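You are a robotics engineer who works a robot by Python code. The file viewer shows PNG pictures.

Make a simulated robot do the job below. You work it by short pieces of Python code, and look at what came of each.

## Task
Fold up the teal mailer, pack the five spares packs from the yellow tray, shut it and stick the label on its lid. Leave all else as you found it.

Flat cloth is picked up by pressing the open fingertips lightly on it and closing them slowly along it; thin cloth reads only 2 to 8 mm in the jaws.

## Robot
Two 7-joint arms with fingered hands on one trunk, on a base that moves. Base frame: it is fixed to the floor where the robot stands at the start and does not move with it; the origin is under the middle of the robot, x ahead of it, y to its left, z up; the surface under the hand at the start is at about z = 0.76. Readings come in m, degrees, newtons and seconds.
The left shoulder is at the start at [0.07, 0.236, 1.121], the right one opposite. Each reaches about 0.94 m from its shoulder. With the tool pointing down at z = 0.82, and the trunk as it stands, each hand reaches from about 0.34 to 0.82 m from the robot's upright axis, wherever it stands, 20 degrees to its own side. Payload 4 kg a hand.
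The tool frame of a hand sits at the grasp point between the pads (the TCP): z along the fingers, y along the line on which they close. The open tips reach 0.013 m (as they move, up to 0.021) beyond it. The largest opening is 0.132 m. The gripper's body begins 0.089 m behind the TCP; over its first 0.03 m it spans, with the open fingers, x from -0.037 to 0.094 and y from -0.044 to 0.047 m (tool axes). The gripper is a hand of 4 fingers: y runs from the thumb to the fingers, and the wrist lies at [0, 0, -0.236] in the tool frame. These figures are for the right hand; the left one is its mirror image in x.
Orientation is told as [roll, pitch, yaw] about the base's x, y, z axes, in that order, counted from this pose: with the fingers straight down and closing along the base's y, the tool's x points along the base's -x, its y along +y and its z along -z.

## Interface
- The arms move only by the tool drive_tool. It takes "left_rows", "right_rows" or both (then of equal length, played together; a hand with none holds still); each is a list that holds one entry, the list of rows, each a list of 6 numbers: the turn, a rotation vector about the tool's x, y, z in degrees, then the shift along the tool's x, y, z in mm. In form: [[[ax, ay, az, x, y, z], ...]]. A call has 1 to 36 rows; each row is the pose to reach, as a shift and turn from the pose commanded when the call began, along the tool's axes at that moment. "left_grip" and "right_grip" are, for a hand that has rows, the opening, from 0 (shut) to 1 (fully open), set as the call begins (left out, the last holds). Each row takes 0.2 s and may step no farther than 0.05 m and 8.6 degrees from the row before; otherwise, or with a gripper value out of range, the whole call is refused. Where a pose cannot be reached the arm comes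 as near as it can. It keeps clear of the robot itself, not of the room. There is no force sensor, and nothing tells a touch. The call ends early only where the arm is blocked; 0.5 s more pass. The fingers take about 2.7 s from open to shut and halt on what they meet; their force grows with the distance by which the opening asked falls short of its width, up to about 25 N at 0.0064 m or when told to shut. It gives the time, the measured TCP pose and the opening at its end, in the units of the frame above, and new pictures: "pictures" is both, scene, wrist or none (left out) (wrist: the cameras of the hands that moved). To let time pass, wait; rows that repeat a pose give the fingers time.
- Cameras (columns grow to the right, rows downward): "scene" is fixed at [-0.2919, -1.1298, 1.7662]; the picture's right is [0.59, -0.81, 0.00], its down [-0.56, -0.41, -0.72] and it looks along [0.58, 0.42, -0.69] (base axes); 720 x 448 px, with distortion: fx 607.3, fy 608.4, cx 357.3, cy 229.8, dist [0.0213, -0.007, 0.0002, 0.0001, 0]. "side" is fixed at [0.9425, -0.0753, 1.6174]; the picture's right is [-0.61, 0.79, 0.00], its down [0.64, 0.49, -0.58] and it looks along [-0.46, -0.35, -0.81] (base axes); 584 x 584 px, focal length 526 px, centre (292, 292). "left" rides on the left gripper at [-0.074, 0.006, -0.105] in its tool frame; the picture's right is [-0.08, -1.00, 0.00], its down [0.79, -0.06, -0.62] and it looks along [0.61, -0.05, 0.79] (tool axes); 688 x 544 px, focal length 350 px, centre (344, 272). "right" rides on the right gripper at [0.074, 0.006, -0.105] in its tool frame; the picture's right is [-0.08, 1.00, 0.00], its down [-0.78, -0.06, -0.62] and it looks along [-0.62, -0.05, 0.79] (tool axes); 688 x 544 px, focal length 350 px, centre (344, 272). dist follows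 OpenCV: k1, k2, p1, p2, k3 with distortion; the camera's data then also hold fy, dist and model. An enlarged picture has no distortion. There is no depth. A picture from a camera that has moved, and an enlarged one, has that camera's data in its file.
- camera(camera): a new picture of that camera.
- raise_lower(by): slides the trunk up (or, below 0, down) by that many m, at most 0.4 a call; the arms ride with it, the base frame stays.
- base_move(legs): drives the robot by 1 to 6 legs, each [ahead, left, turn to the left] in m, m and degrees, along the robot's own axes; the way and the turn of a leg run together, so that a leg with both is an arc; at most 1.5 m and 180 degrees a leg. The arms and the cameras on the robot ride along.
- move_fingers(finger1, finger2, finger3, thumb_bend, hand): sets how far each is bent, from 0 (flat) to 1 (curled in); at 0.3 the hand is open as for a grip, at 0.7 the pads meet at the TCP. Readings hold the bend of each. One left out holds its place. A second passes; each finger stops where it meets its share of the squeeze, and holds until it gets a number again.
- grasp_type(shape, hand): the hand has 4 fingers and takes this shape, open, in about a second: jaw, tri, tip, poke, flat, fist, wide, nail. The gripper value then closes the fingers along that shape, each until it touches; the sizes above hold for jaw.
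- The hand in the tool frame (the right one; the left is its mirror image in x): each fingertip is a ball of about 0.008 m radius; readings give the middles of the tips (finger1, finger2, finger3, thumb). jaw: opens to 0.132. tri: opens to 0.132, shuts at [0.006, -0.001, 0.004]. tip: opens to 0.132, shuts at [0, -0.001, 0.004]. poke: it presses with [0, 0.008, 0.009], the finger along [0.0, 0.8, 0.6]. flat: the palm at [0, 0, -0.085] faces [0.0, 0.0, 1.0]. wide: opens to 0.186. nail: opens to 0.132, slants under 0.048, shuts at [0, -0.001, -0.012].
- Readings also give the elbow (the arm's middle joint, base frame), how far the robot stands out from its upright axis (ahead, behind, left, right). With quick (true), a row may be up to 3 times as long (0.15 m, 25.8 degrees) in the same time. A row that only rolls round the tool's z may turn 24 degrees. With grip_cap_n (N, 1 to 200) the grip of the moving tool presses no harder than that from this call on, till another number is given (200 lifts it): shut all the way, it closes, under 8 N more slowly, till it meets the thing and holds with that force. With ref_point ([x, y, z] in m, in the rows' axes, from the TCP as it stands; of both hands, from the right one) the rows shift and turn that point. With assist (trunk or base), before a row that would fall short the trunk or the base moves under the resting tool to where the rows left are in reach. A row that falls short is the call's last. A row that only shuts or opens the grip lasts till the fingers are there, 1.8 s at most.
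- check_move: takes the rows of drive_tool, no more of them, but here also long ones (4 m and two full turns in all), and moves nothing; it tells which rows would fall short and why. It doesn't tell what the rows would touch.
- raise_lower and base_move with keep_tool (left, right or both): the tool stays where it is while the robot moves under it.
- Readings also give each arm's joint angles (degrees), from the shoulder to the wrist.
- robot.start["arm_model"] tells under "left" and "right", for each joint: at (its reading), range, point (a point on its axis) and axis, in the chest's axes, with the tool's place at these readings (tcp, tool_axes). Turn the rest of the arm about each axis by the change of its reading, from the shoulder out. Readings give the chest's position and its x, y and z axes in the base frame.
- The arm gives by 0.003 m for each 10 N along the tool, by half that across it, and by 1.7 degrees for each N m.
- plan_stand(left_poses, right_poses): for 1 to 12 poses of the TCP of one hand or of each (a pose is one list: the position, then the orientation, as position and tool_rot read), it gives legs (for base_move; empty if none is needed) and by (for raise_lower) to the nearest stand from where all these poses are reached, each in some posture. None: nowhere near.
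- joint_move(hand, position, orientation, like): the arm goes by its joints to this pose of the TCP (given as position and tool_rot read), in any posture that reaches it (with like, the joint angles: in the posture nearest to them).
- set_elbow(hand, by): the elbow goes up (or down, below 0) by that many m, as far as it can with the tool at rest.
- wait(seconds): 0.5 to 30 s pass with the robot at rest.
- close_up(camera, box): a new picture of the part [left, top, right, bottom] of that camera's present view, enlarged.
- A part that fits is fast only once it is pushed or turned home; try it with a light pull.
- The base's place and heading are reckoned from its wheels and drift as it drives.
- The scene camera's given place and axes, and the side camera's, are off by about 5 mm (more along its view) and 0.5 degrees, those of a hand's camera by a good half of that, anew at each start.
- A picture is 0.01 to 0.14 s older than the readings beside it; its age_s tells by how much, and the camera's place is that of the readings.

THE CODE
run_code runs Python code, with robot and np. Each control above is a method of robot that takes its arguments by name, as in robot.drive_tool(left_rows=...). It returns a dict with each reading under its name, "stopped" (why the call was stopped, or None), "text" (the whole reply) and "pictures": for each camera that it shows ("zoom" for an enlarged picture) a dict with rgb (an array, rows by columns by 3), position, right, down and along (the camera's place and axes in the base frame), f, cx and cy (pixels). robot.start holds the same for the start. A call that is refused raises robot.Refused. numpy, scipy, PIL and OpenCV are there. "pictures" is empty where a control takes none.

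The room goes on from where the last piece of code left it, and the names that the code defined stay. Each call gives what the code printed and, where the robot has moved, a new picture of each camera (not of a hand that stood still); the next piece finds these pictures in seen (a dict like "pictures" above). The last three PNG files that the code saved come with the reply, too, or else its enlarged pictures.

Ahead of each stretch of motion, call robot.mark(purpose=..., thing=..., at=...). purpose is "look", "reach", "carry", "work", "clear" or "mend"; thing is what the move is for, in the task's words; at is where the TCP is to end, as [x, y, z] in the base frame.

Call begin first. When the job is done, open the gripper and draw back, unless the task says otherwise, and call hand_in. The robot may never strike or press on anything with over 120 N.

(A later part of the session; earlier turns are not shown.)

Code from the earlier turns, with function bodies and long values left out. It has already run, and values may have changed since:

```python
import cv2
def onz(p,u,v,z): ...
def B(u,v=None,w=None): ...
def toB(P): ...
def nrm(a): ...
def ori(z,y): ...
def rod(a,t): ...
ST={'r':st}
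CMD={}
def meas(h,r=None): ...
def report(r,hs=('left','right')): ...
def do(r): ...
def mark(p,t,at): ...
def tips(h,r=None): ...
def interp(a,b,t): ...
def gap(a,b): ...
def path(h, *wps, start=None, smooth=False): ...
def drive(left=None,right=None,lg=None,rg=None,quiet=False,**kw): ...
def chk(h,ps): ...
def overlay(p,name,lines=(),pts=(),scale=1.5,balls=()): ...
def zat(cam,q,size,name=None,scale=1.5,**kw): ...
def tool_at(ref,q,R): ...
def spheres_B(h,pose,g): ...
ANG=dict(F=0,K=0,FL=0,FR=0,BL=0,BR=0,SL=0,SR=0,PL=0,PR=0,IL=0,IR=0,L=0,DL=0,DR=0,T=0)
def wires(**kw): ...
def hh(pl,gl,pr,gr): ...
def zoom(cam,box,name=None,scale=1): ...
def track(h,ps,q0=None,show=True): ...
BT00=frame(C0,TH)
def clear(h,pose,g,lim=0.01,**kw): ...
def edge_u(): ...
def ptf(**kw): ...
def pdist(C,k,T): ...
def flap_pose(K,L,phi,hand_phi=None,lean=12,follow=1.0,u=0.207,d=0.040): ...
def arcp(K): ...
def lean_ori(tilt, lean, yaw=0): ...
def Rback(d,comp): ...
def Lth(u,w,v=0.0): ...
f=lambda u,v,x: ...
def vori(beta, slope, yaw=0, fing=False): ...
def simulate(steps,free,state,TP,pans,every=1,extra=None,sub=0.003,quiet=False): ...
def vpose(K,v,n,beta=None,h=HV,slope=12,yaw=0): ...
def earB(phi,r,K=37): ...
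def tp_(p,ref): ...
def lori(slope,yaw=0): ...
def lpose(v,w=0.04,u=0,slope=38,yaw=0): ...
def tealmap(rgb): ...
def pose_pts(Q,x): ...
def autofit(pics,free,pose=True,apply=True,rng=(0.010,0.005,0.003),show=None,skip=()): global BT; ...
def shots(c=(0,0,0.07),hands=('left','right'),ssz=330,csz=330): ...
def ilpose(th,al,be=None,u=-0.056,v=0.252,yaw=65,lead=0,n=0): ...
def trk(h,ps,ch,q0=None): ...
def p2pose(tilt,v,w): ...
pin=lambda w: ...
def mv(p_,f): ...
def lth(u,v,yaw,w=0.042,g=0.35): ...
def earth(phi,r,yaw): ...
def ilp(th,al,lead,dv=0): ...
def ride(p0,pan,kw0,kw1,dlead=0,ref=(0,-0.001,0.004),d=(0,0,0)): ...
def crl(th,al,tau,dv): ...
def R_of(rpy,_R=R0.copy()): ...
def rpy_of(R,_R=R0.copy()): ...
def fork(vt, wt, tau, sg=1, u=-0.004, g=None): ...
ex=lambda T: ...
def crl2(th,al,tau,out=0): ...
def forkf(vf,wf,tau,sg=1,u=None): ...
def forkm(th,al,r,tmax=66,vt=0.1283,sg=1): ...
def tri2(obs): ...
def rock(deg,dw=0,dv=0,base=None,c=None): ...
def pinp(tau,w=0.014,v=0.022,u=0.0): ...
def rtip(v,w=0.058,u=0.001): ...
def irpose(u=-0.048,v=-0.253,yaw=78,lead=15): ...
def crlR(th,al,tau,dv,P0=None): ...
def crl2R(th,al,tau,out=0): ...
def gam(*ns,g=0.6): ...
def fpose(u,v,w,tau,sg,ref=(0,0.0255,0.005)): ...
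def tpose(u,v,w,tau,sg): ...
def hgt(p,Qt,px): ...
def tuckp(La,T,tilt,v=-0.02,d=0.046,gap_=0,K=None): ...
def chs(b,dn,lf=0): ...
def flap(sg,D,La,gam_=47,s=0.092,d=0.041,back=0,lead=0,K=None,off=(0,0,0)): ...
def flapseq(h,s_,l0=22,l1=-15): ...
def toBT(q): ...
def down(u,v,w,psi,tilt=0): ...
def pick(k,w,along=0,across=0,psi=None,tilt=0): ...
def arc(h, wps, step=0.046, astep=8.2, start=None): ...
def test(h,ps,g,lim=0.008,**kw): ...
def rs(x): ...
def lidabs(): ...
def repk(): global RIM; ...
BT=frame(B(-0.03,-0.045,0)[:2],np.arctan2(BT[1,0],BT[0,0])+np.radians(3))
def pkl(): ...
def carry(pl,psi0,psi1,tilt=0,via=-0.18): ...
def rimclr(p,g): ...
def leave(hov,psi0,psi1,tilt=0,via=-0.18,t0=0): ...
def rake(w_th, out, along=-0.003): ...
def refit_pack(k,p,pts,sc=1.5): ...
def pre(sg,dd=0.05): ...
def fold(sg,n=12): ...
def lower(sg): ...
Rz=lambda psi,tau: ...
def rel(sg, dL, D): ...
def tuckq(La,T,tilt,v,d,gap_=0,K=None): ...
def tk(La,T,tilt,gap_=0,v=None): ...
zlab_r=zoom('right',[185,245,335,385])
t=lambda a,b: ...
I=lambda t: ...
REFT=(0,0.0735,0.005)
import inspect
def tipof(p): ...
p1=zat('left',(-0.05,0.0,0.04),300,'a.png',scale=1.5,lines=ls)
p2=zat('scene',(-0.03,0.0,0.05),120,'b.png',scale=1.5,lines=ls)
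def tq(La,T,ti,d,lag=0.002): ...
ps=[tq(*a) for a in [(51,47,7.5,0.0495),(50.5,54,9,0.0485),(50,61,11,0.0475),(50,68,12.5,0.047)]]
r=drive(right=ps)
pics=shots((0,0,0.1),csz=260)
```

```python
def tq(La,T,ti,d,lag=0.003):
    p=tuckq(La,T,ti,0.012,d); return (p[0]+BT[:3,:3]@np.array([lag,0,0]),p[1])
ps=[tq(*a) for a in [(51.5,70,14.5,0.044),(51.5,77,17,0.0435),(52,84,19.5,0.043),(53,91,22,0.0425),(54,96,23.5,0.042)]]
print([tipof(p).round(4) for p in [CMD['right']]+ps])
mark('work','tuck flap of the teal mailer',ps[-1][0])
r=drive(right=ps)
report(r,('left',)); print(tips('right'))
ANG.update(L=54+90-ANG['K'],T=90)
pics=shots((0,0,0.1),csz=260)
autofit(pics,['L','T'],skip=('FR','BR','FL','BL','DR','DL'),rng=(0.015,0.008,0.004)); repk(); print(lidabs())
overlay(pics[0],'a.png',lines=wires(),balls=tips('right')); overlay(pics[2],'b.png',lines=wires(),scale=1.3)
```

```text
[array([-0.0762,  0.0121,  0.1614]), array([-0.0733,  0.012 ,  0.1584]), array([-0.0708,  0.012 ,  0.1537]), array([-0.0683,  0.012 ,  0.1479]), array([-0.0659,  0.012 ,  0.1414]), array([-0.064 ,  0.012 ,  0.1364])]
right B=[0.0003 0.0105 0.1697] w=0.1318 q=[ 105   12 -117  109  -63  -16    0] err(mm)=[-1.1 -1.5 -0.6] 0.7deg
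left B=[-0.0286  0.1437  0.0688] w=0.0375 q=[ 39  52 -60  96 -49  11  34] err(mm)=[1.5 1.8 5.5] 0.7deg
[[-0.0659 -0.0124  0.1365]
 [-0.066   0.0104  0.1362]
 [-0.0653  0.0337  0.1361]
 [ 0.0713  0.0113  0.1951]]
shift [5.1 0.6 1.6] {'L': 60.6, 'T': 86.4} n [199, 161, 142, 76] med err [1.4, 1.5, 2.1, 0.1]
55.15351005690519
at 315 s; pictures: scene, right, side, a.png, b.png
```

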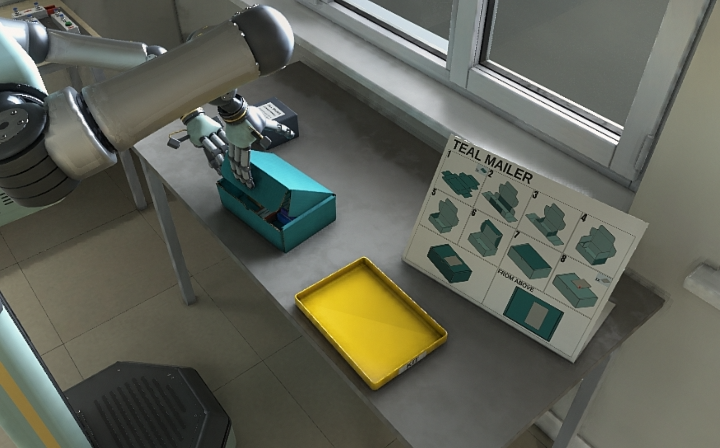

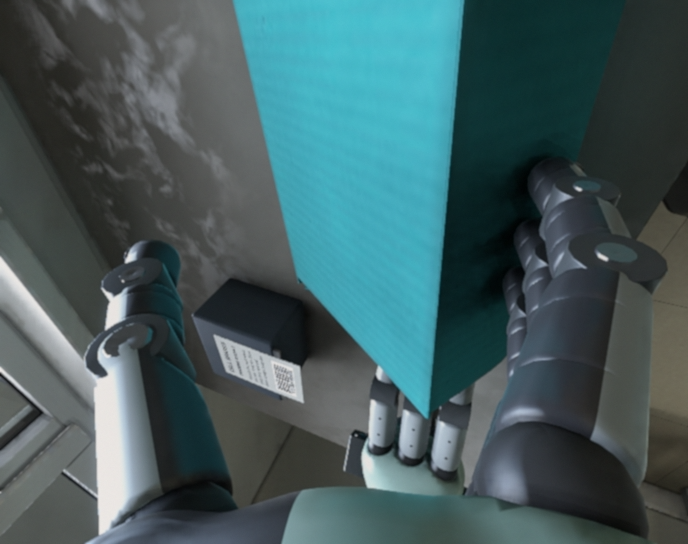

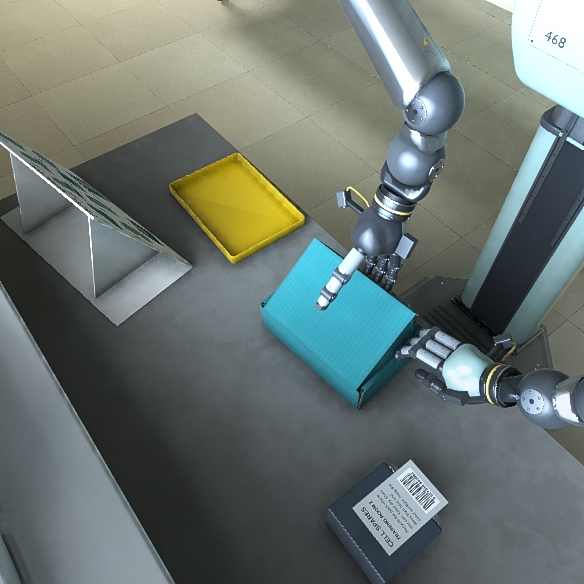

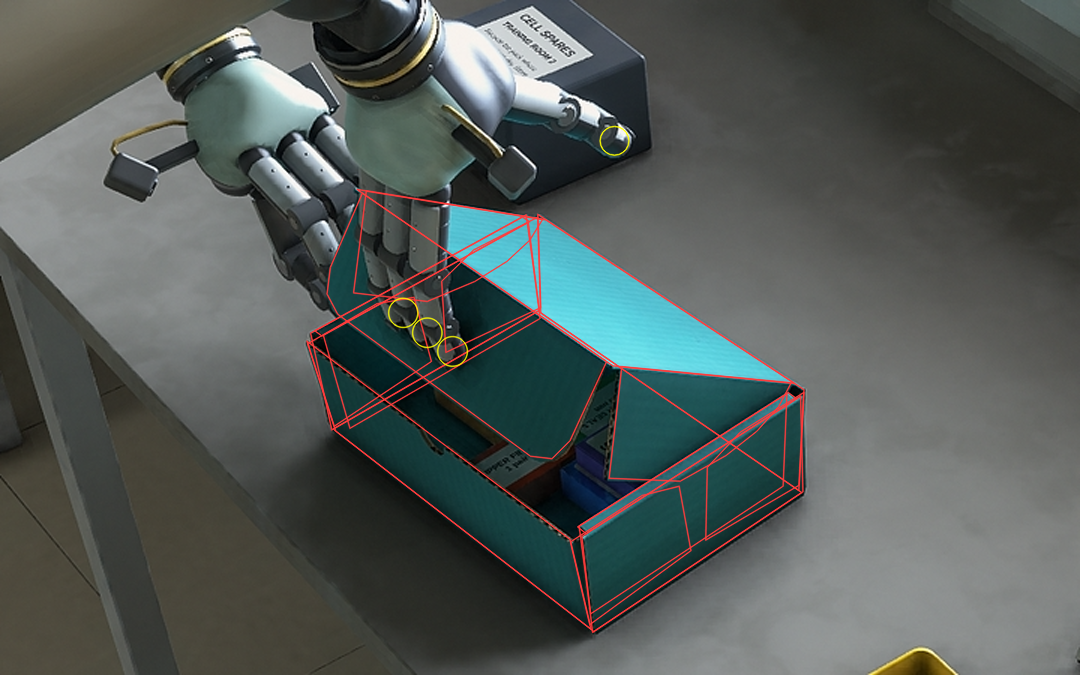

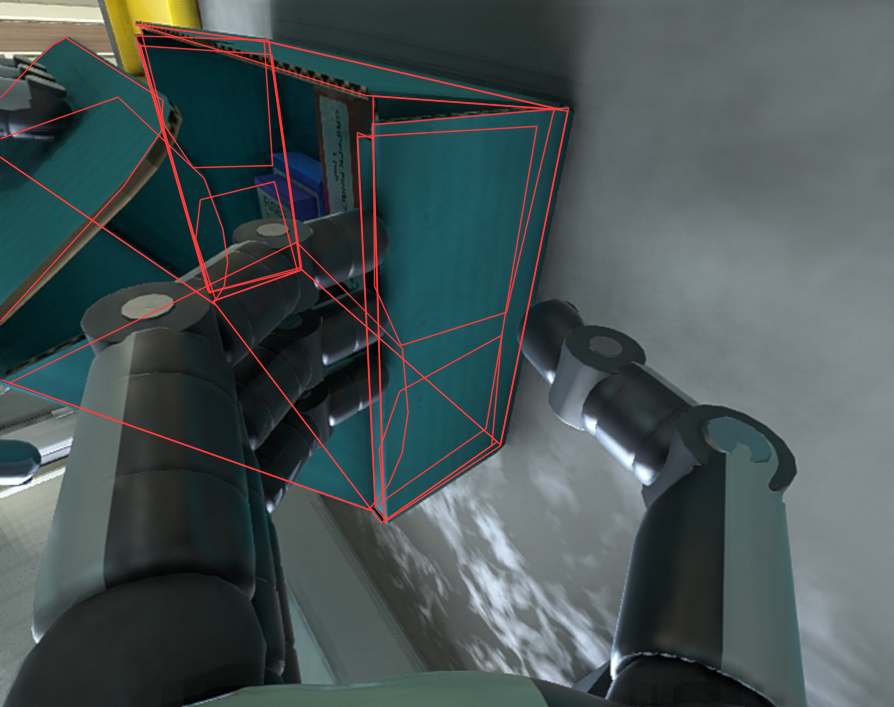

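```python
ps=[tq(*a,lag=0.002) for a in [(57.5,95,24,0.0412),(60.5,97,24.5,0.0408),(63.5,98,25,0.0405),(66.5,98,25,0.040)]]
print([tipof(p).round(4) for p in [CMD['right']]+ps]); print(gap(CMD['right'],ps[0]))
mark('work','lid and tuck of the teal mailer',ps[-1][0])
r=drive(right=ps)
report(r,('left',)); print(tips('right'))
ANG.update(L=66.5+90-ANG['K'],T=95)
pics=shots((0,0,0.1),csz=260)
autofit(pics,['L','T'],skip=('FR','BR','FL','BL','DR','DL'),rng=(0.015,0.008,0.004)); repk(); print(lidabs())
overlay(pics[0],'a.png',balls=tips('right')); overlay(pics[2],'b.png',scale=1.3); gam('a.png','b.png')
```

```text
[array([-0.0688,  0.0134,  0.1364]), array([-0.0685,  0.012 ,  0.1281]), array([-0.0696,  0.012 ,  0.1194]), array([-0.0708,  0.012 ,  0.1109]), array([-0.0722,  0.012 ,  0.1031])]
(np.float64(0.0077202233516574376), np.float64(1.6936091597340202))
right B=[-0.0101  0.0126  0.1393] w=0.1318 q=[ 102   12 -120  109  -60  -22   -2] err(mm)=[-2.3  0.6  0.6] 0.7deg
left B=[-0.0296  0.1442  0.0687] w=0.0375 q=[ 39  52 -60  96 -49  11  34] err(mm)=[1.5 2.  5.4] 0.7deg
[[-0.0752 -0.0106  0.1043]
 [-0.0754  0.0122  0.104 ]
 [-0.0747  0.0348  0.1041]
 [ 0.0602  0.0136  0.1667]]
shift [-0.7 -0.5  0.1] {'L': 71.4, 'T': 91.6} n [194, 186, 167, 79] med err [1.2, 2.1, 1.9, 0.3]
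65.95911945988206
at 316 s; pictures: scene, right, side, a.png, b.png
```

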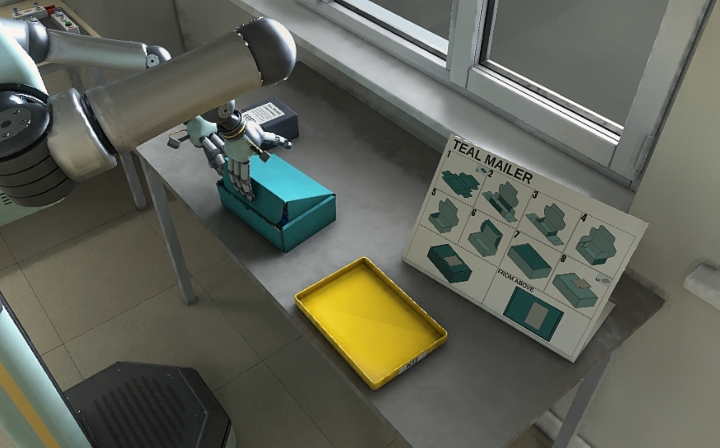

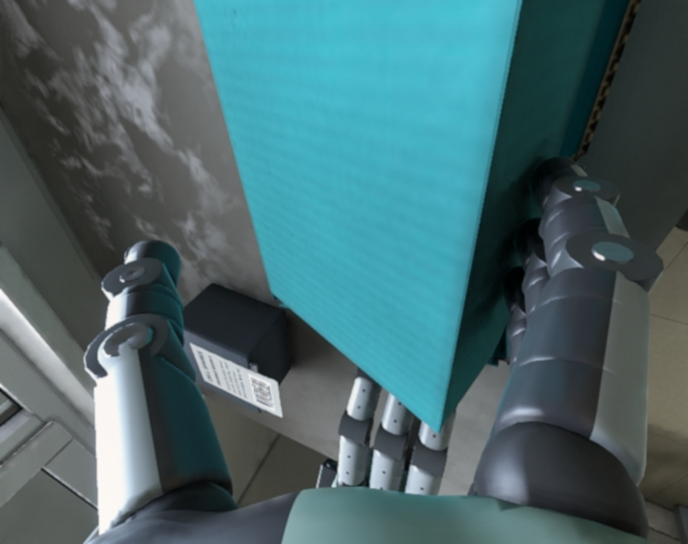

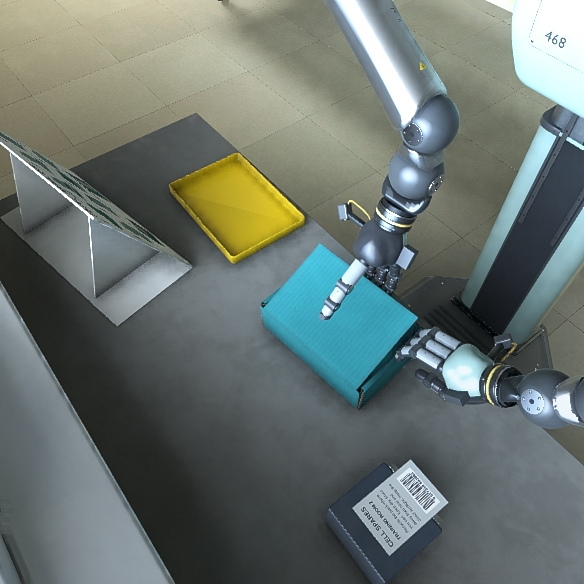

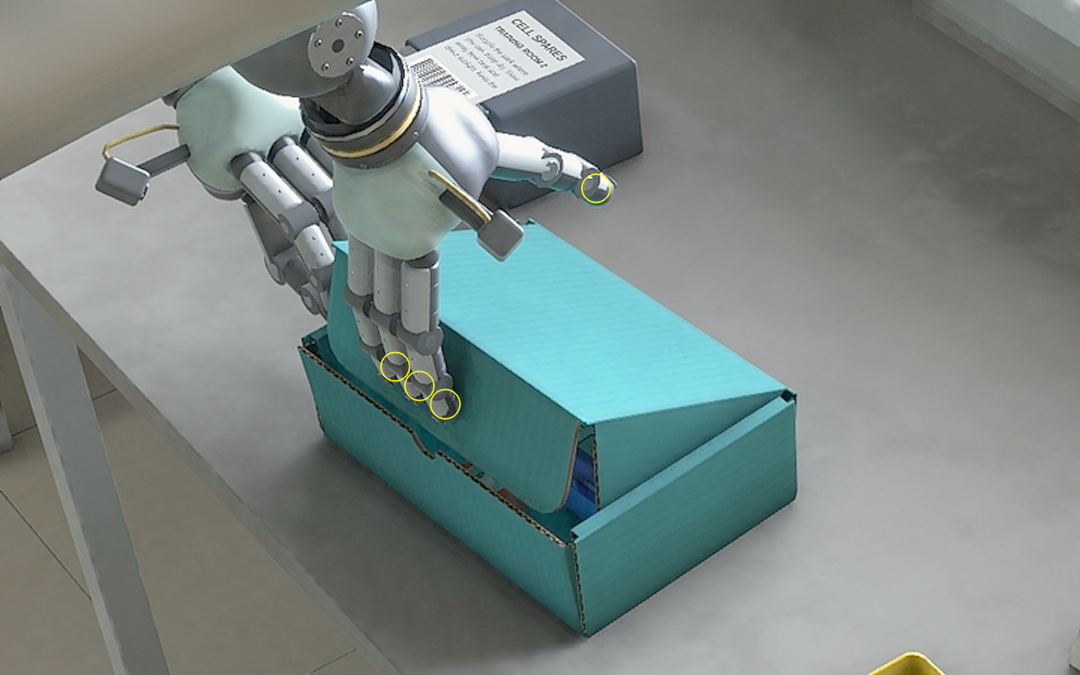

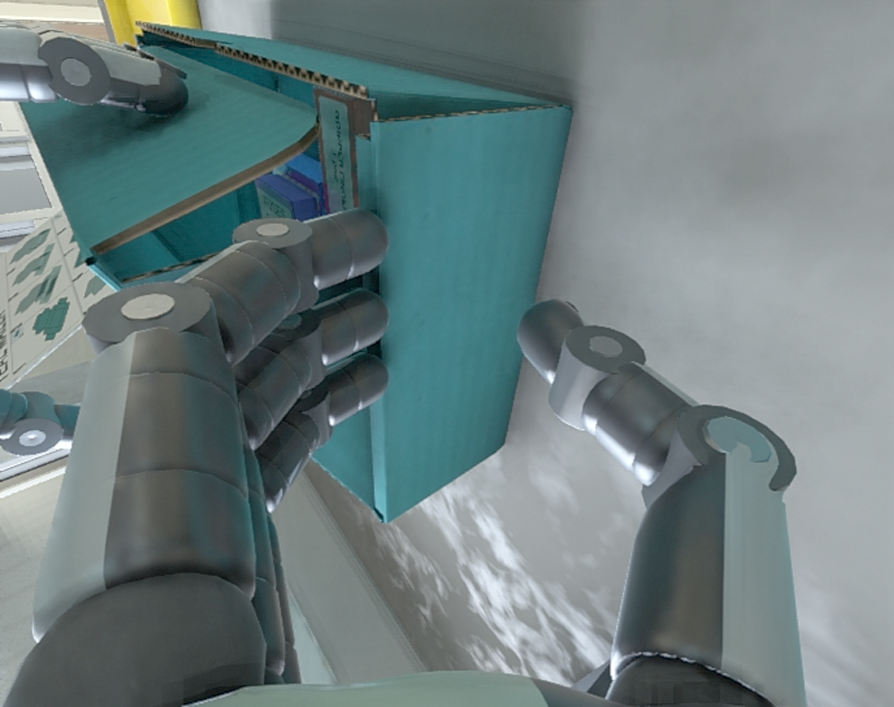

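```python
def fq(u,w,ti,v=0.012):
    t=np.radians(ti); R=ori([np.sin(t),0,-np.cos(t)],[-np.cos(t),0,-np.sin(t)]); return (tool_at(REFT,(u,v,w),R),R)
print('now',tipof(CMD['right']))
W=[(-0.0725,0.0970,21,69),(-0.0735,0.0915,15,72),(-0.080,0.091,10,77),(-0.085,0.093,3,83),(-0.087,0.095,-4,88)]
for u,w,ti,La in W:
    p=fq(u,w,ti); kw=dict(L=La+90-ANG['K'],T=[96,95,86,83,80][W.index((u,w,ti,La))])
    print(toB(p[0]+p[1]@np.array([0,-0.01,0.004])).round(4),'open:',clear('right',p,1.0,0.005,**kw),'| shut:',clear('right',p,0.0,0.005,**kw),'| left',clear('left',meas('left'),0.28,0.004,**kw))
track('right',[fq(*a[:3]) for a in W])
C,rad,nm=spheres_B('right',CMD['right'],0.0); 
for c,r_,n in zip(C,rad,nm):
    if n.startswith('t'): print(n,c.round(3),r_)
print(ST['r'].keys())
```

```text
now [-0.0715  0.0126  0.1031]
[0.0051 0.012  0.1279] open: T:f1.3.00 -3 | shut: L:f3.3.00 -5 | left FL:f1.3.00 2, SL:f3.3.00 -2, PL:f3.3.00 -2, IL:f3.3.00 2, DL:f1.3.00 3
[0.0069 0.012  0.1141] open: L:f3.1.75 2, T:f3.3.00 -3 | shut: L:f1.3.00 -9 | left FL:f1.3.00 2, SL:f3.3.00 -2, PL:f3.3.00 -2, IL:f3.3.00 2, DL:f3.3.00 3
[0.0021 0.012  0.1065] open: F:f1.3.00 5, T:f2.3.00 1 | shut: L:f3.3.00 -8 | left FL:f1.3.00 2, SL:f3.3.00 -2, PL:f3.3.00 -2, IL:f3.3.00 2, DL:f3.3.00 4
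[-0.0017  0.012   0.0984] open:  | shut: L:f3.3.00 -4 | left FL:f1.3.00 2, SL:f3.3.00 -2, PL:f3.3.00 -2, IL:f3.3.00 2
[-0.0036  0.012   0.0902] open: L:th.3.00 -3 | shut: L:f1.3.00 -1 | left FL:f1.3.00 2, SL:f3.3.00 -2, PL:f3.3.00 -2, IL:f3.3.00 2
right max err 0.0 min margin 15 end q [  92.    7. -114.   80.  -69.   10.  -24.] elbow [-0.15 -0.2   0.51]
th.0.00 [-0.017  0.013  0.234] 0.012
th.0.25 [-0.01   0.012  0.225] 0.012
th.0.50 [-0.003  0.012  0.216] 0.012
th.0.75 [0.005 0.012 0.206] 0.012
th.1.00 [0.012 0.012 0.197] 0.012
th.1.25 [0.011 0.012 0.19 ] 0.011625000000000002
th.1.50 [0.009 0.012 0.182] 0.01125
th.1.75 [0.008 0.012 0.174] 0.010875
th.2.00 [0.006 0.012 0.167] 0.0105
th.2.25 [0.006 0.012 0.16 ] 0.00995
th.2.50 [0.005 0.012 0.153] 0.0094
th.2.75 [0.004 0.012 0.146] 0.00885
th.3.00 [0.004 0.012 0.139] 0.0083
dict_keys(['stopped', 'text', 'time_s', 'left_position', 'left_tool_rot', 'left_gripper_width', 'left_shape', 'left_bend', 'left_fingertips', 'left_joint angles', 'left_elbow', 'right_position', 'right_tool_rot', 'right_gripper_width', 'right_shape', 'right_bend', 'right_fingertips', 'right_joint angles', 'right_elbow', "right joints allow a turn about the tool's z of", 'trunk travel left (down, up)', 'robot x, y, heading', 'stands out', 'chest position', 'chest axes', 'pictures'])
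at 316 s; pictures: none, as the robot has not moved
```

```python
mark('work','lid of the teal mailer',CMD['right'][0])
r=do(robot.move_fingers(thumb_bend=0.7,hand='right'))
report(r,('right',)); print(tips('right'),r['right_bend'],np.round(r['right_fingertips'],4))
```

```text
right B=[-0.0094  0.0131  0.1392] w=0.0866 q=[ 102   12 -120  109  -60  -22   -2] err(mm)=[-2.3  0.6  0.5] 0.7deg
[[-0.0745 -0.01    0.1042]
 [-0.0747  0.0128  0.1039]
 [-0.074   0.0354  0.104 ]
 [ 0.0183  0.0126  0.1397]] [0.3, 0.3, 0.3, 0.35] [[ 0.0227  0.0739  0.005 ]
 [-0.0001  0.0741  0.0052]
 [-0.0227  0.0733  0.0053]
 [ 0.0005 -0.0254  0.011 ]]
at 318 s; pictures: scene, right, side
```

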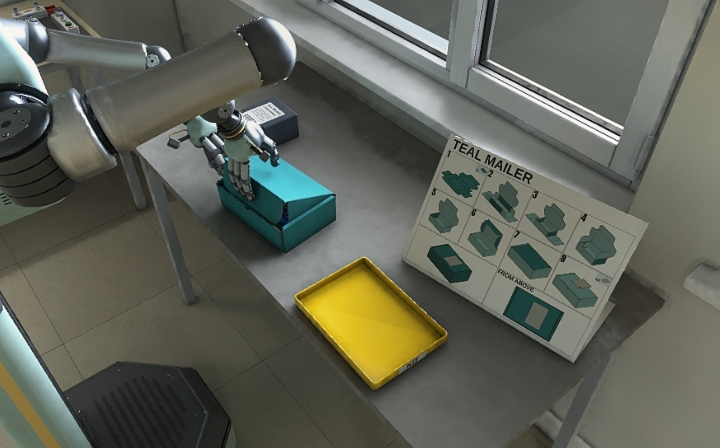

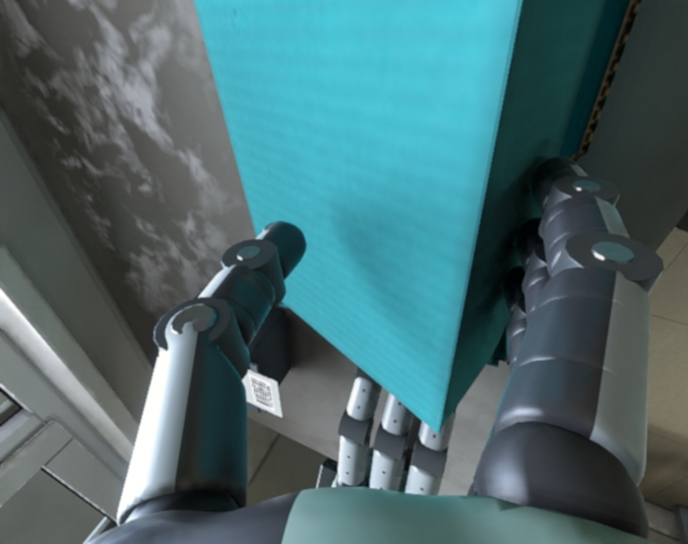

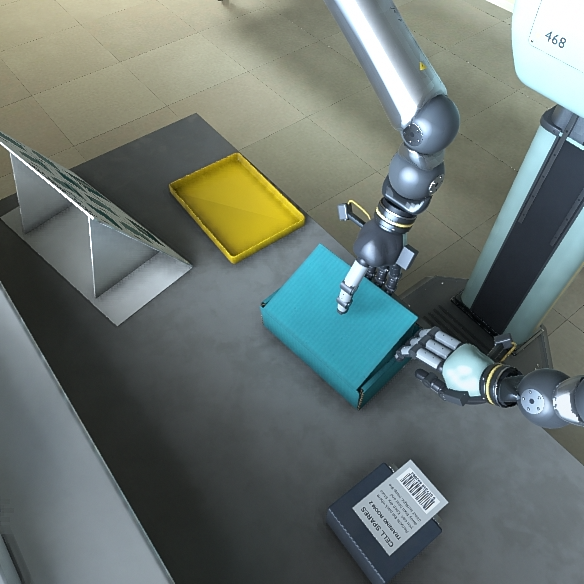

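```python
r2=robot.camera(camera='right'); print(r2['text'][:1500]); print([k for k in r2])
p=r2['pictures']['right']; overlay(p,'a.png',balls=tips('right'),scale=1.3)
```

```text
taken
['stopped', 'text', 'taken', 'pictures']
at 318 s; pictures: a.png
```

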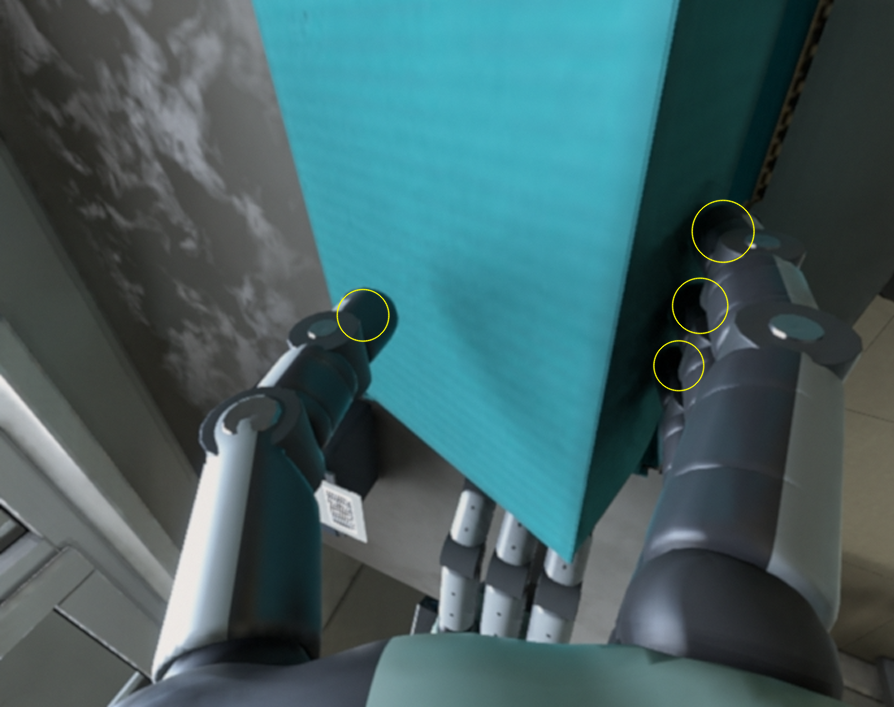

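```python
THR=np.array([0,-0.0235,0.011])
W=[(-0.0725,0.0970,21.5),(-0.0735,0.0915,16),(-0.079,0.091,12),(-0.083,0.092,7.5),(-0.086,0.094,3),(-0.088,0.096,-1),(-0.089,0.096,-2.5)]
ps=[fq(*a) for a in W]
print([toB(p[0]+p[1]@THR).round(4) for p in ps]); track('right',ps)
mark('work','lid of the teal mailer',ps[-1][0])
r=drive(right=ps)
report(r,('left',)); print(tips('right'),np.round(r['right_fingertips'],4))
ANG.update(L=86+90-ANG['K'],T=82)
pics=shots((0,0,0.08),csz=260)
autofit(pics,['L'],skip=('FR','BR','FL','BL','DR','DL','T'),rng=(0.012,0.006,0.004)); repk(); print(lidabs())
overlay(pics[0],'a.png',balls=tips('right')); overlay(pics[2],'b.png',scale=1.3); overlay(pics[1],'c.png'); gam('a.png','b.png')
```

```text
[array([0.0199, 0.012 , 0.127 ]), array([0.0214, 0.012 , 0.1125]), array([0.0171, 0.012 , 0.1053]), array([0.014 , 0.012 , 0.0987]), array([0.0112, 0.012 , 0.0931]), array([0.0089, 0.012 , 0.0883]), array([0.0076, 0.012 , 0.0858])]
right max err 0.0 min margin 15 end q [  92.    8. -113.   82.  -69.    8.  -22.] elbow [-0.15 -0.21  0.52]
right B=[-0.0139  0.0118  0.0987] w=0.0788 q=[  96    7 -119   84  -63   10  -19] err(mm)=[ 1.4 -0.2  0.9] 0.6deg
left B=[-0.0288  0.1448  0.0686] w=0.0372 q=[ 39  52 -61  96 -49  11  33] err(mm)=[1.4 2.1 5.3] 0.7deg
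[[-0.0862 -0.0117  0.0949]
 [-0.0848  0.0119  0.0947]
 [-0.0849  0.0346  0.0949]
 [ 0.0051  0.0118  0.0904]] [[ 0.0234  0.0721  0.0063]
 [-0.0002  0.0707  0.0063]
 [-0.0229  0.0708  0.0061]
 [ 0.     -0.0193  0.0077]]
shift [ 0.3 -0.9  0.1] {'L': 93.7} n [184, 157, 168, 76] med err [0.8, 2.0, 2.0, 1.5]
88.2823208237794
at 319 s; pictures: scene, right, side, c.png, a.png, b.png
```

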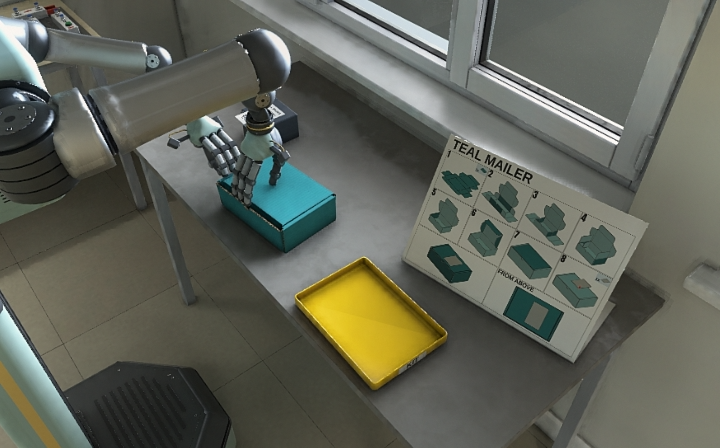

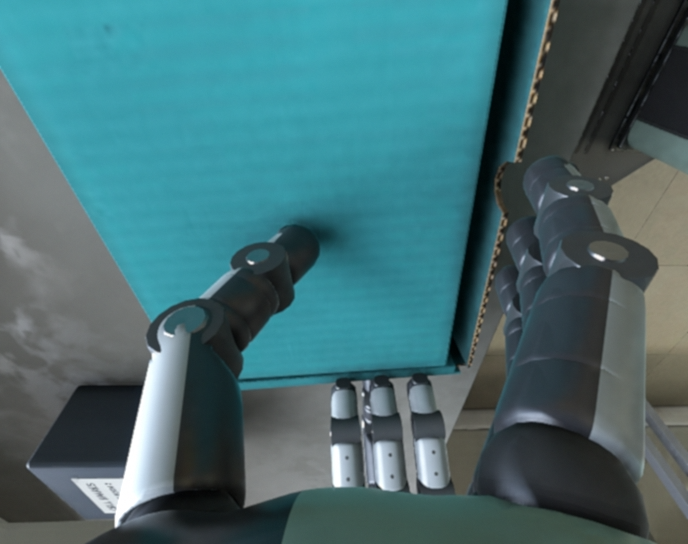

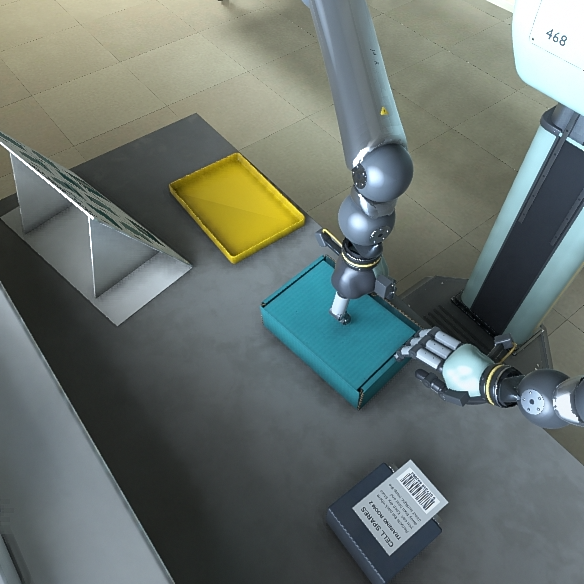

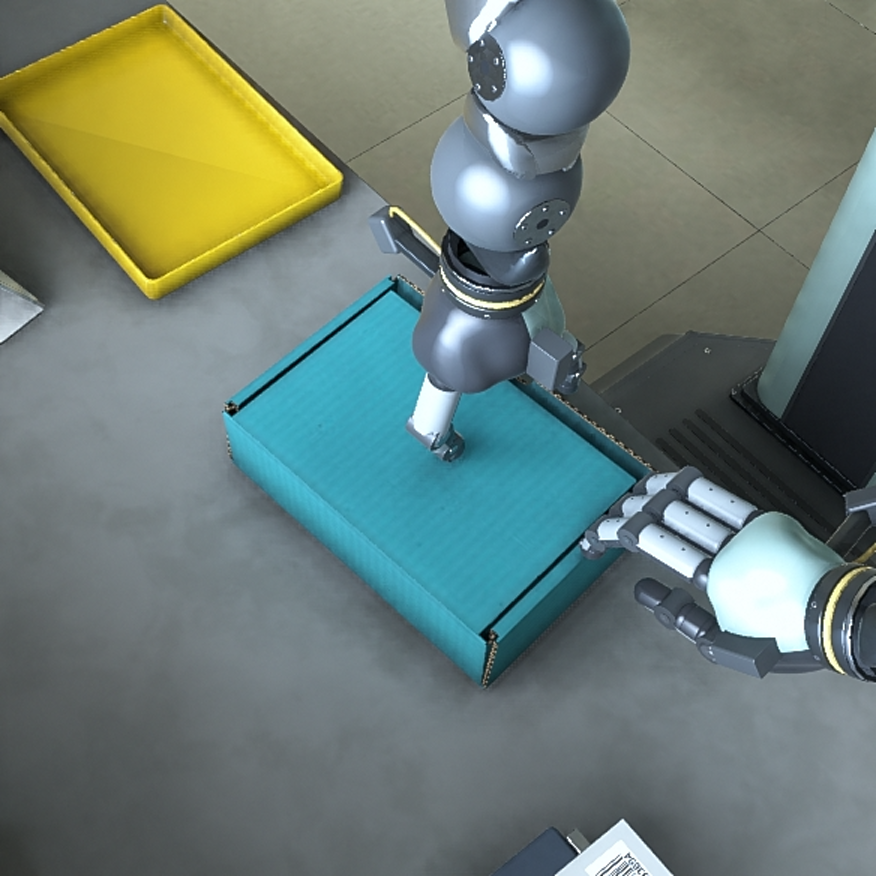

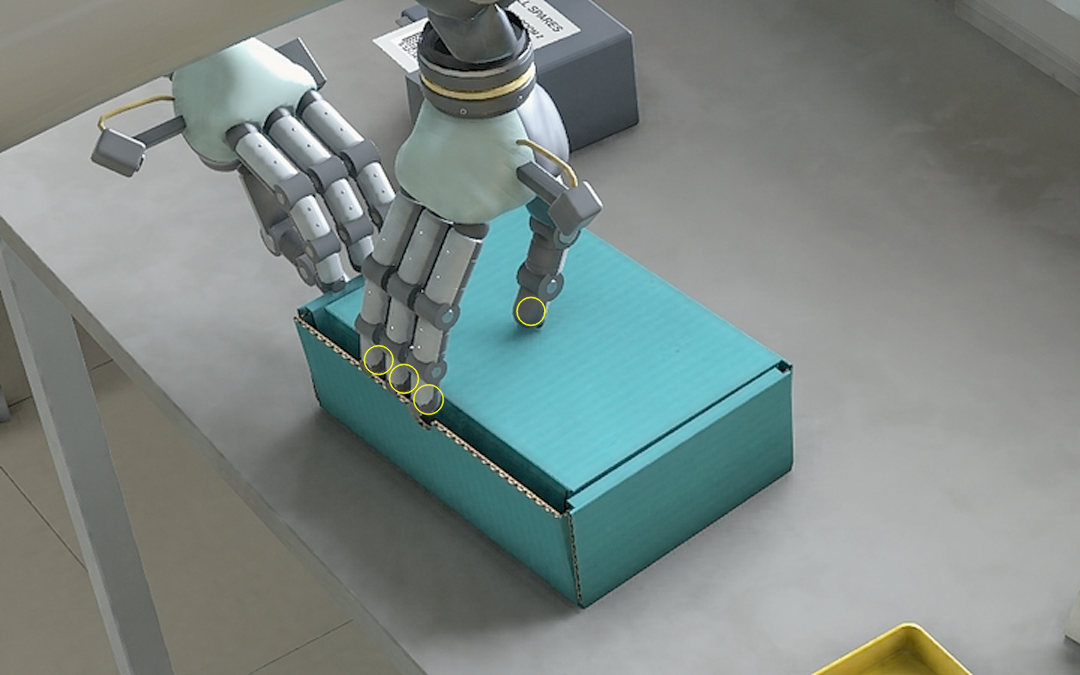

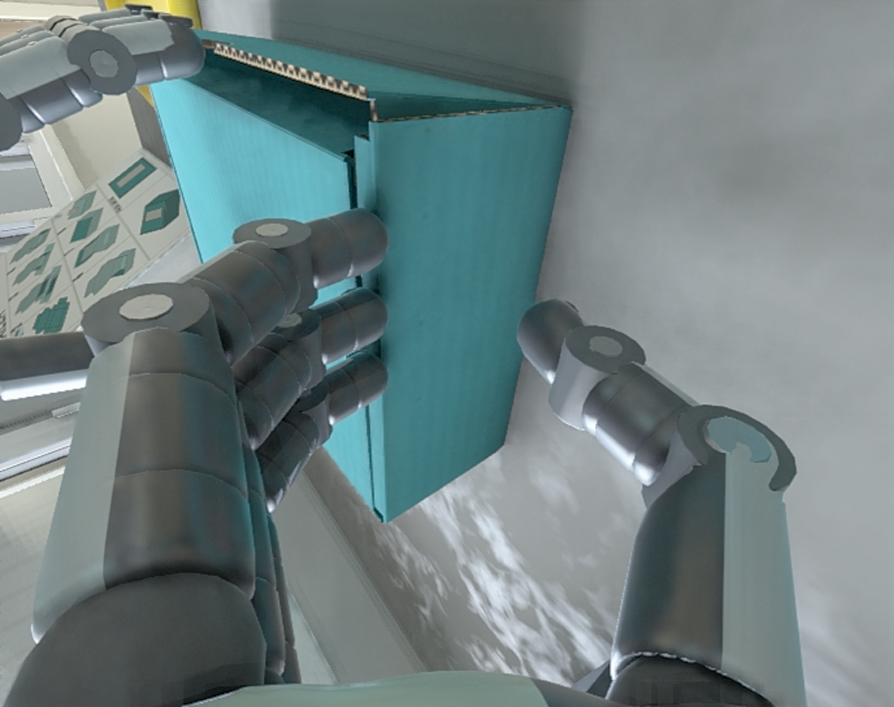

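```python
def fromT(q): return (BT00@np.r_[q,1])[:3]
def toT(P): return (np.asarray(P)-BT00[:3,3])@BT00[:3,:3]
qc=toB(fromT((0.19,0.26,0.0745)))
zl_side=zat('side',qc,150,'a.png',scale=1.5)
zl_scene=zat('scene',qc,120,'b.png',scale=1.5)
zc=zoom('scene',[410,225,620,360]); overlay(zc,'c.png',scale=1.5); gam('c.png')
```

```text
at 319 s; pictures: a.png, b.png, c.png
```

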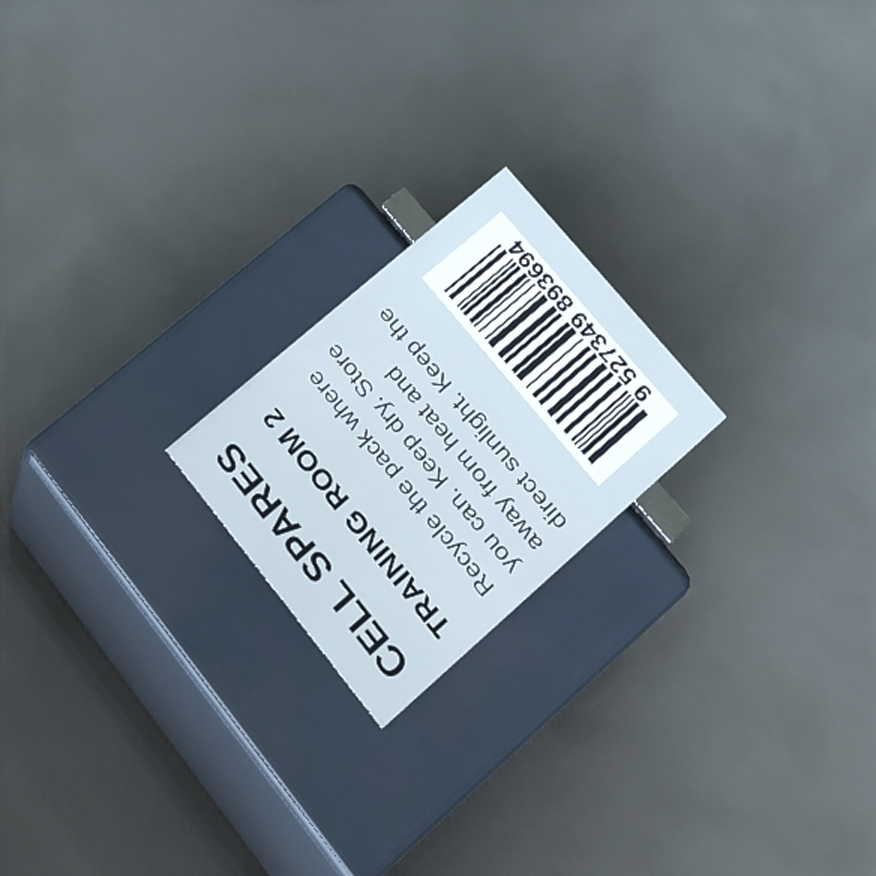

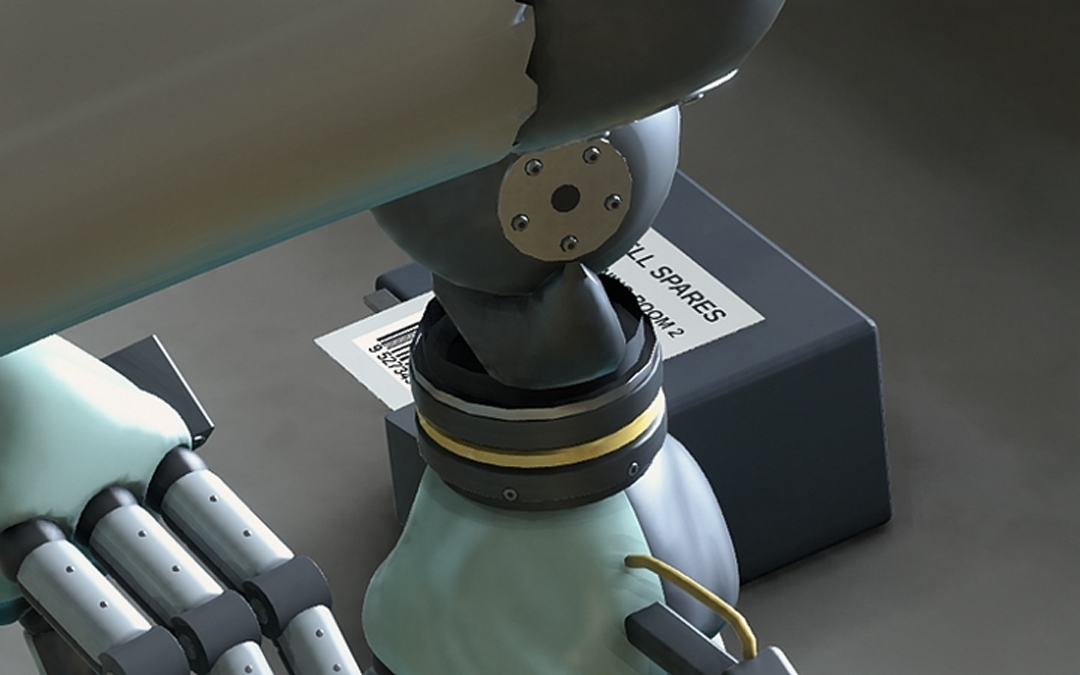

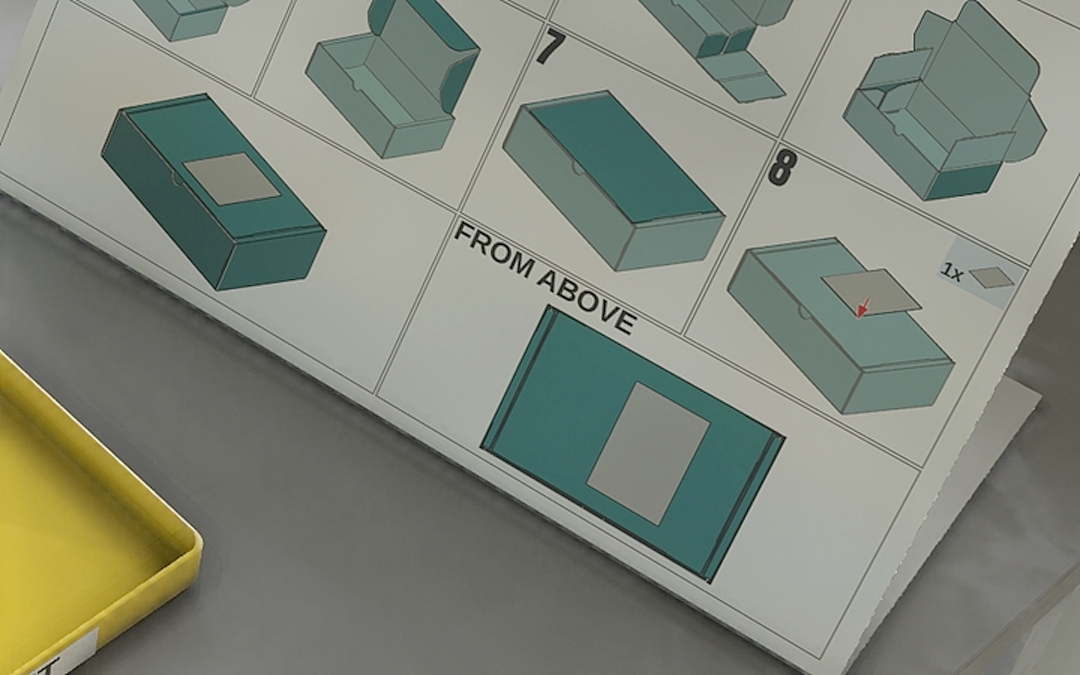

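```python
Hh=cv2.getPerspectiveTransform(np.float32([(549,305),(786,437),(711,583),(480,446)]),np.float32([(0.081,0.122),(0.081,-0.122),(-0.081,-0.122),(-0.081,0.122)]))
q=cv2.perspectiveTransform(np.float32([[(637,380),(711,422),(659,526),(586,483)]]),Hh)[0]; print(q.round(4),q.mean(0))
s_=dict(NR=(505,166),NL=(726,416),FL=(384,728),FR=(165,450)); c_=dict(NL=(314,341),FR=(765,319)); r_=dict(FR=(267,388),NR=(782,446),NL=(797,668),FL=(332,612))
for k in s_:
    ob=[(zl_side,np.array(s_[k])/1.5),(zlab_r,np.array(r_[k])/1.5)]
    print(k,'side+right',tri2(ob))
    if k in c_:
        print(k,'side+scene',tri2([ob[0],(zl_scene,np.array(c_[k])/1.5)]))
print(BT00,BT)
```

```text
[[ 0.0582  0.0182]
 [ 0.0579 -0.0579]
 [-0.0583 -0.0585]
 [-0.0582  0.0179]] [-0.0001 -0.0201]
NR side+right (array([0.1113, 0.2415, 0.0758]), [array([-0.8,  0.2]), array([0.8, 0.6])])
NL side+right (array([0.1214, 0.317 , 0.076 ]), [array([-1.5,  0.4]), array([1.2, 1. ])])
NL side+scene (array([0.1217, 0.3174, 0.0785]), [array([ 0.5, -0. ]), array([ 0.2, -0.2])])
FL side+right (array([0.2348, 0.3026, 0.0769]), [array([-2.1,  0.2]), array([1.7, 1.2])])
FR side+right (array([0.225 , 0.2269, 0.0764]), [array([-0.9,  0.1]), array([0.9, 0.6])])
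FR side+scene (array([0.2252, 0.2275, 0.079 ]), [array([ 0.9, -0. ]), array([ 0.5, -0.2])])
[[ 0.9668  0.2554  0.      0.4467]
 [-0.2554  0.9668  0.     -0.2712]
 [ 0.      0.      1.      0.757 ]
 [ 0.      0.      0.      1.    ]] [[ 0.9899  0.1418  0.      0.4859]
 [-0.1418  0.9899  0.     -0.3135]
 [ 0.      0.      1.      0.757 ]
 [ 0.      0.      0.      1.    ]]
at 319 s; pictures: none, as the robot has not moved
```

```python
Hh=cv2.getPerspectiveTransform(np.float32([(207,94),(326,231),(234,238),(119,108)]),np.float32([(0.081,0.122),(0.081,-0.122),(-0.081,-0.122),(-0.081,0.122)]))
q=cv2.perspectiveTransform(np.float32([[(181,162),(246,152),(281,196),(215,205)]]),Hh)[0]; print(q.round(4),q.mean(0))
LAB0=B(np.array([[0.1113,0.2418,0.077],[0.1215,0.3173,0.077],[0.2350,0.3028,0.077],[0.2251,0.2273,0.077]]))  # NR NL FL FR, base frame
for nm_,px in dict(barR0=(381,205),barR1=(403,187),barL0=(670,543),barL1=(690,522),dNR=(352,183),dNL=(691,580),dFR=(27,452)).items():
    print(nm_,toB(onz(zl_side,*(np.array(px)/1.5),0.757+0.0755)).round(4))
```

```text
[[-0.0568  0.019 ]
 [ 0.0633  0.0223]
 [ 0.058  -0.0563]
 [-0.0635 -0.0608]] [ 0.0002 -0.019 ]
barR0 [0.1412 0.2259 0.0755]
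barR1 [0.1337 0.2268 0.0755]
barL0 [0.1541 0.3252 0.0755]
barL1 [0.1468 0.3257 0.0755]
dNR [0.1422 0.2171 0.0755]
dNL [0.1572 0.3336 0.0755]
dFR [0.2488 0.204  0.0755]
at 319 s; pictures: none, as the robot has not moved
```

```python
def labframe():
    Q=toB(LAB0); a=nrm((Q[2]+Q[3]-Q[0]-Q[1])*[1,1,0]); return (Q[0]+Q[1])/2,a,np.array([-a[1],a[0],0])
ne,la,lb=labframe(); print(ne,np.degrees(np.arctan2(la[1],la[0])))
def lpose(q,yaw,pitch,psi=0):
    # label axis at yaw, pitched down; hand turned by psi about the label's normal
    y_,p_=np.radians([yaw,pitch]); a=np.array([np.cos(y_)*np.cos(p_),np.sin(y_)*np.cos(p_),-np.sin(p_)]); n=np.array([np.cos(y_)*np.sin(p_),np.sin(y_)*np.sin(p_),np.cos(p_)])
    z=rod(n,np.radians(psi))@a
    return (B(np.array(q,float)),ori(z,n))
yl=np.degrees(np.arctan2(la[1],la[0]))
r=ST['r']; print(toB(np.array(r['chest position'])),r['trunk travel left (down, up)'],toB(np.array(r['left_elbow'])),toB(np.array(r['right_elbow'])))
print([ (j['range']) for j in robot.start['arm_model']['left']['joints']] if 'joints' in robot.start['arm_model']['left'] else robot.start['arm_model']['left'].keys())
for psi in (0,-15,-30):
  for th in (0,8,15):
    pk=lpose(ne+la*0.013,yl,th,psi); pre=lpose(ne-la*0.05,yl,th,psi); pl=lpose((-0.042,-0.02,0.125),0,25,psi)
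    ps=path('left',pre,pk); o=track('left',ps,show=False)
    ps2=path('left',(pk[0]+[0,0,0.08],pk[1]),pl,start=pk); o2=track('left',ps2,q0=o[-1][0],show=False)
    print(psi,th,'pick err %.1f mg %.0f'%(o[-1][1],o[-1][2]),o[-1][0].round(0),o[-1][3].round(2),'| place err %.1f mg %.0f'%(o2[-1][1],o2[-1][2]),o2[-1][0].round(0),o2[-1][3].round(2))
```

```text
[0.1164 0.2796 0.077 ] -7.270783146951948
[-0.5293  0.0945  0.5191] [-0.751, 0.189] [-0.2455  0.5566  0.3424] [-0.1482 -0.2047  0.5381]
dict_keys(['at', 'range', 'point', 'axis', 'slides', 'tcp', 'tool_axes'])
0 0 pick err 0.0 mg 45 [  3.  30. -41.  85.  39.   2.  33.] [-0.38  0.47  0.21] | place err 0.0 mg 9 [ -7. -14. -56.  98.  69. -19. -22.] [-0.47  0.21  0.19]
0 8 pick err 0.0 mg 47 [  4.  35. -44.  92.  37. -11.  34.] [-0.37  0.5   0.22] | place err 0.0 mg 9 [ -6. -14. -57.  97.  70. -19. -21.] [-0.47  0.21  0.19]
0 15 pick err 0.0 mg 47 [  6.  39. -45.  97.  33. -22.  37.] [-0.36  0.51  0.24] | place err 0.0 mg 9 [ -6. -14. -57.  97.  71. -20. -21.] [-0.46  0.22  0.19]
-15 0 pick err 0.0 mg 58 [  4.  38. -41.  84.  26.  12.  41.] [-0.37  0.51  0.23] | place err 0.0 mg 25 [ -3.   2. -60. 108.  56. -32.  -8.] [-0.44  0.31  0.17]
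-15 8 pick err 0.0 mg 54 [  5.  43. -42.  90.  22.   1.  44.] [-0.36  0.54  0.25] | place err 0.0 mg 26 [ -1.   3. -61. 108.  58. -33.  -7.] [-0.43  0.31  0.17]
-15 15 pick err 0.0 mg 49 [  7.  47. -43.  95.  17.  -7.  49.] [-0.36  0.55  0.27] | place err 0.0 mg 24 [  0.   4. -63. 108.  60. -34.  -6.] [-0.42  0.32  0.17]
-30 0 pick err 0.0 mg 66 [  8.  43. -40.  77.  12.  27.  44.] [-0.35  0.53  0.25] | place err 0.0 mg 30 [ -0.  17. -57. 114.  31. -34.  16.] [-0.41  0.4   0.18]
-30 8 pick err 0.0 mg 61 [  9.  47. -41.  83.   8.  18.  49.] [-0.35  0.55  0.27] | place err 0.0 mg 30 [  1.  18. -58. 114.  32. -35.  17.] [-0.4   0.4   0.18]
-30 15 pick err 0.0 mg 57 [ 10.  50. -41.  87.   3.  12.  54.] [-0.34  0.57  0.29] | place err 0.0 mg 30 [  2.  19. -60. 114.  33. -35.  18.] [-0.4   0.4   0.18]
at 319 s; pictures: none, as the robot has not moved
```

```python
PSI=-15; TH0=5
def lpinch(q,yaw,pitch):
    # q: point of the label between the pads
    p=lpose(q,yaw,pitch,PSI); return (p[0]-p[1]@np.array([0,-0.001,0.0045]),p[1])
pk=lpinch(ne+la*0.013,yl,TH0); pre=(pk[0]-pk[1][:,2]*0.05,pk[1])
c=CMD['left']; U=BT[:3,:3]
w1=(c[0]+U@[0,0.016,0.020],c[1]); w2=interp(c,pre,0.5); w2=(B(-0.005,0.235,0.105),w2[1])
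psL=arc('left',[w1,w2,pre]); test('left',psL,0.28,0.008); chk('left',psL+[pk])
print(clear('left',pk,0.28,0.008),'|',clear('left',pk,0.0,0.008))
print([round(hh(p,0.28,CMD['right'],1.0)[0],3) if isinstance(hh(p,0.28,CMD['right'],1.0),tuple) else hh(p,0.28,CMD['right'],1.0) for p in psL])
print([toB(p[0]).round(3) for p in psL])
```

```text
11 rows, max step [0.033 8.053]
left max err 0.0 min margin 34 end q [ -1.  49. -46.  95.  32.   4.  45.] elbow [-0.39  0.56  0.27]
every row is in reach
left fingertips at the last pose, as now bent (base frame): [[0.644, -0.077, 0.862], [0.656, -0.058, 0.862], [0.667, -0.038, 0.861], [0.649, -0.055, 0.807]]
disp:th.3.00 8 | disp:f3.3.00 2, label:th.3.00 -3
['f1.3.00-f3.2.00 97', 'f1.3.00-f3.1.50 119', 'f1.3.00-f3.1.25 131', 'f1.3.00-f3.1.00 141', 'f1.2.75-box 149', 'f1.3.00-box 158', 'f1.3.00-box 170', 'f1.2.75-box 185', 'f1.2.00-box 202', 'cam-f3.2.00 201', 'cam-f3.2.00 201']
[array([-0.029,  0.167,  0.087]), array([-0.025,  0.192,  0.097]), array([-0.021,  0.205,  0.101]), array([-0.016,  0.215,  0.103]), array([-0.011,  0.226,  0.105]), array([-0.003,  0.238,  0.105]), array([0.009, 0.252, 0.103]), array([0.025, 0.266, 0.1  ]), array([0.045, 0.279, 0.095]), array([0.066, 0.292, 0.087]), array([0.079, 0.299, 0.083])]
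at 319 s; pictures: scene, side
```

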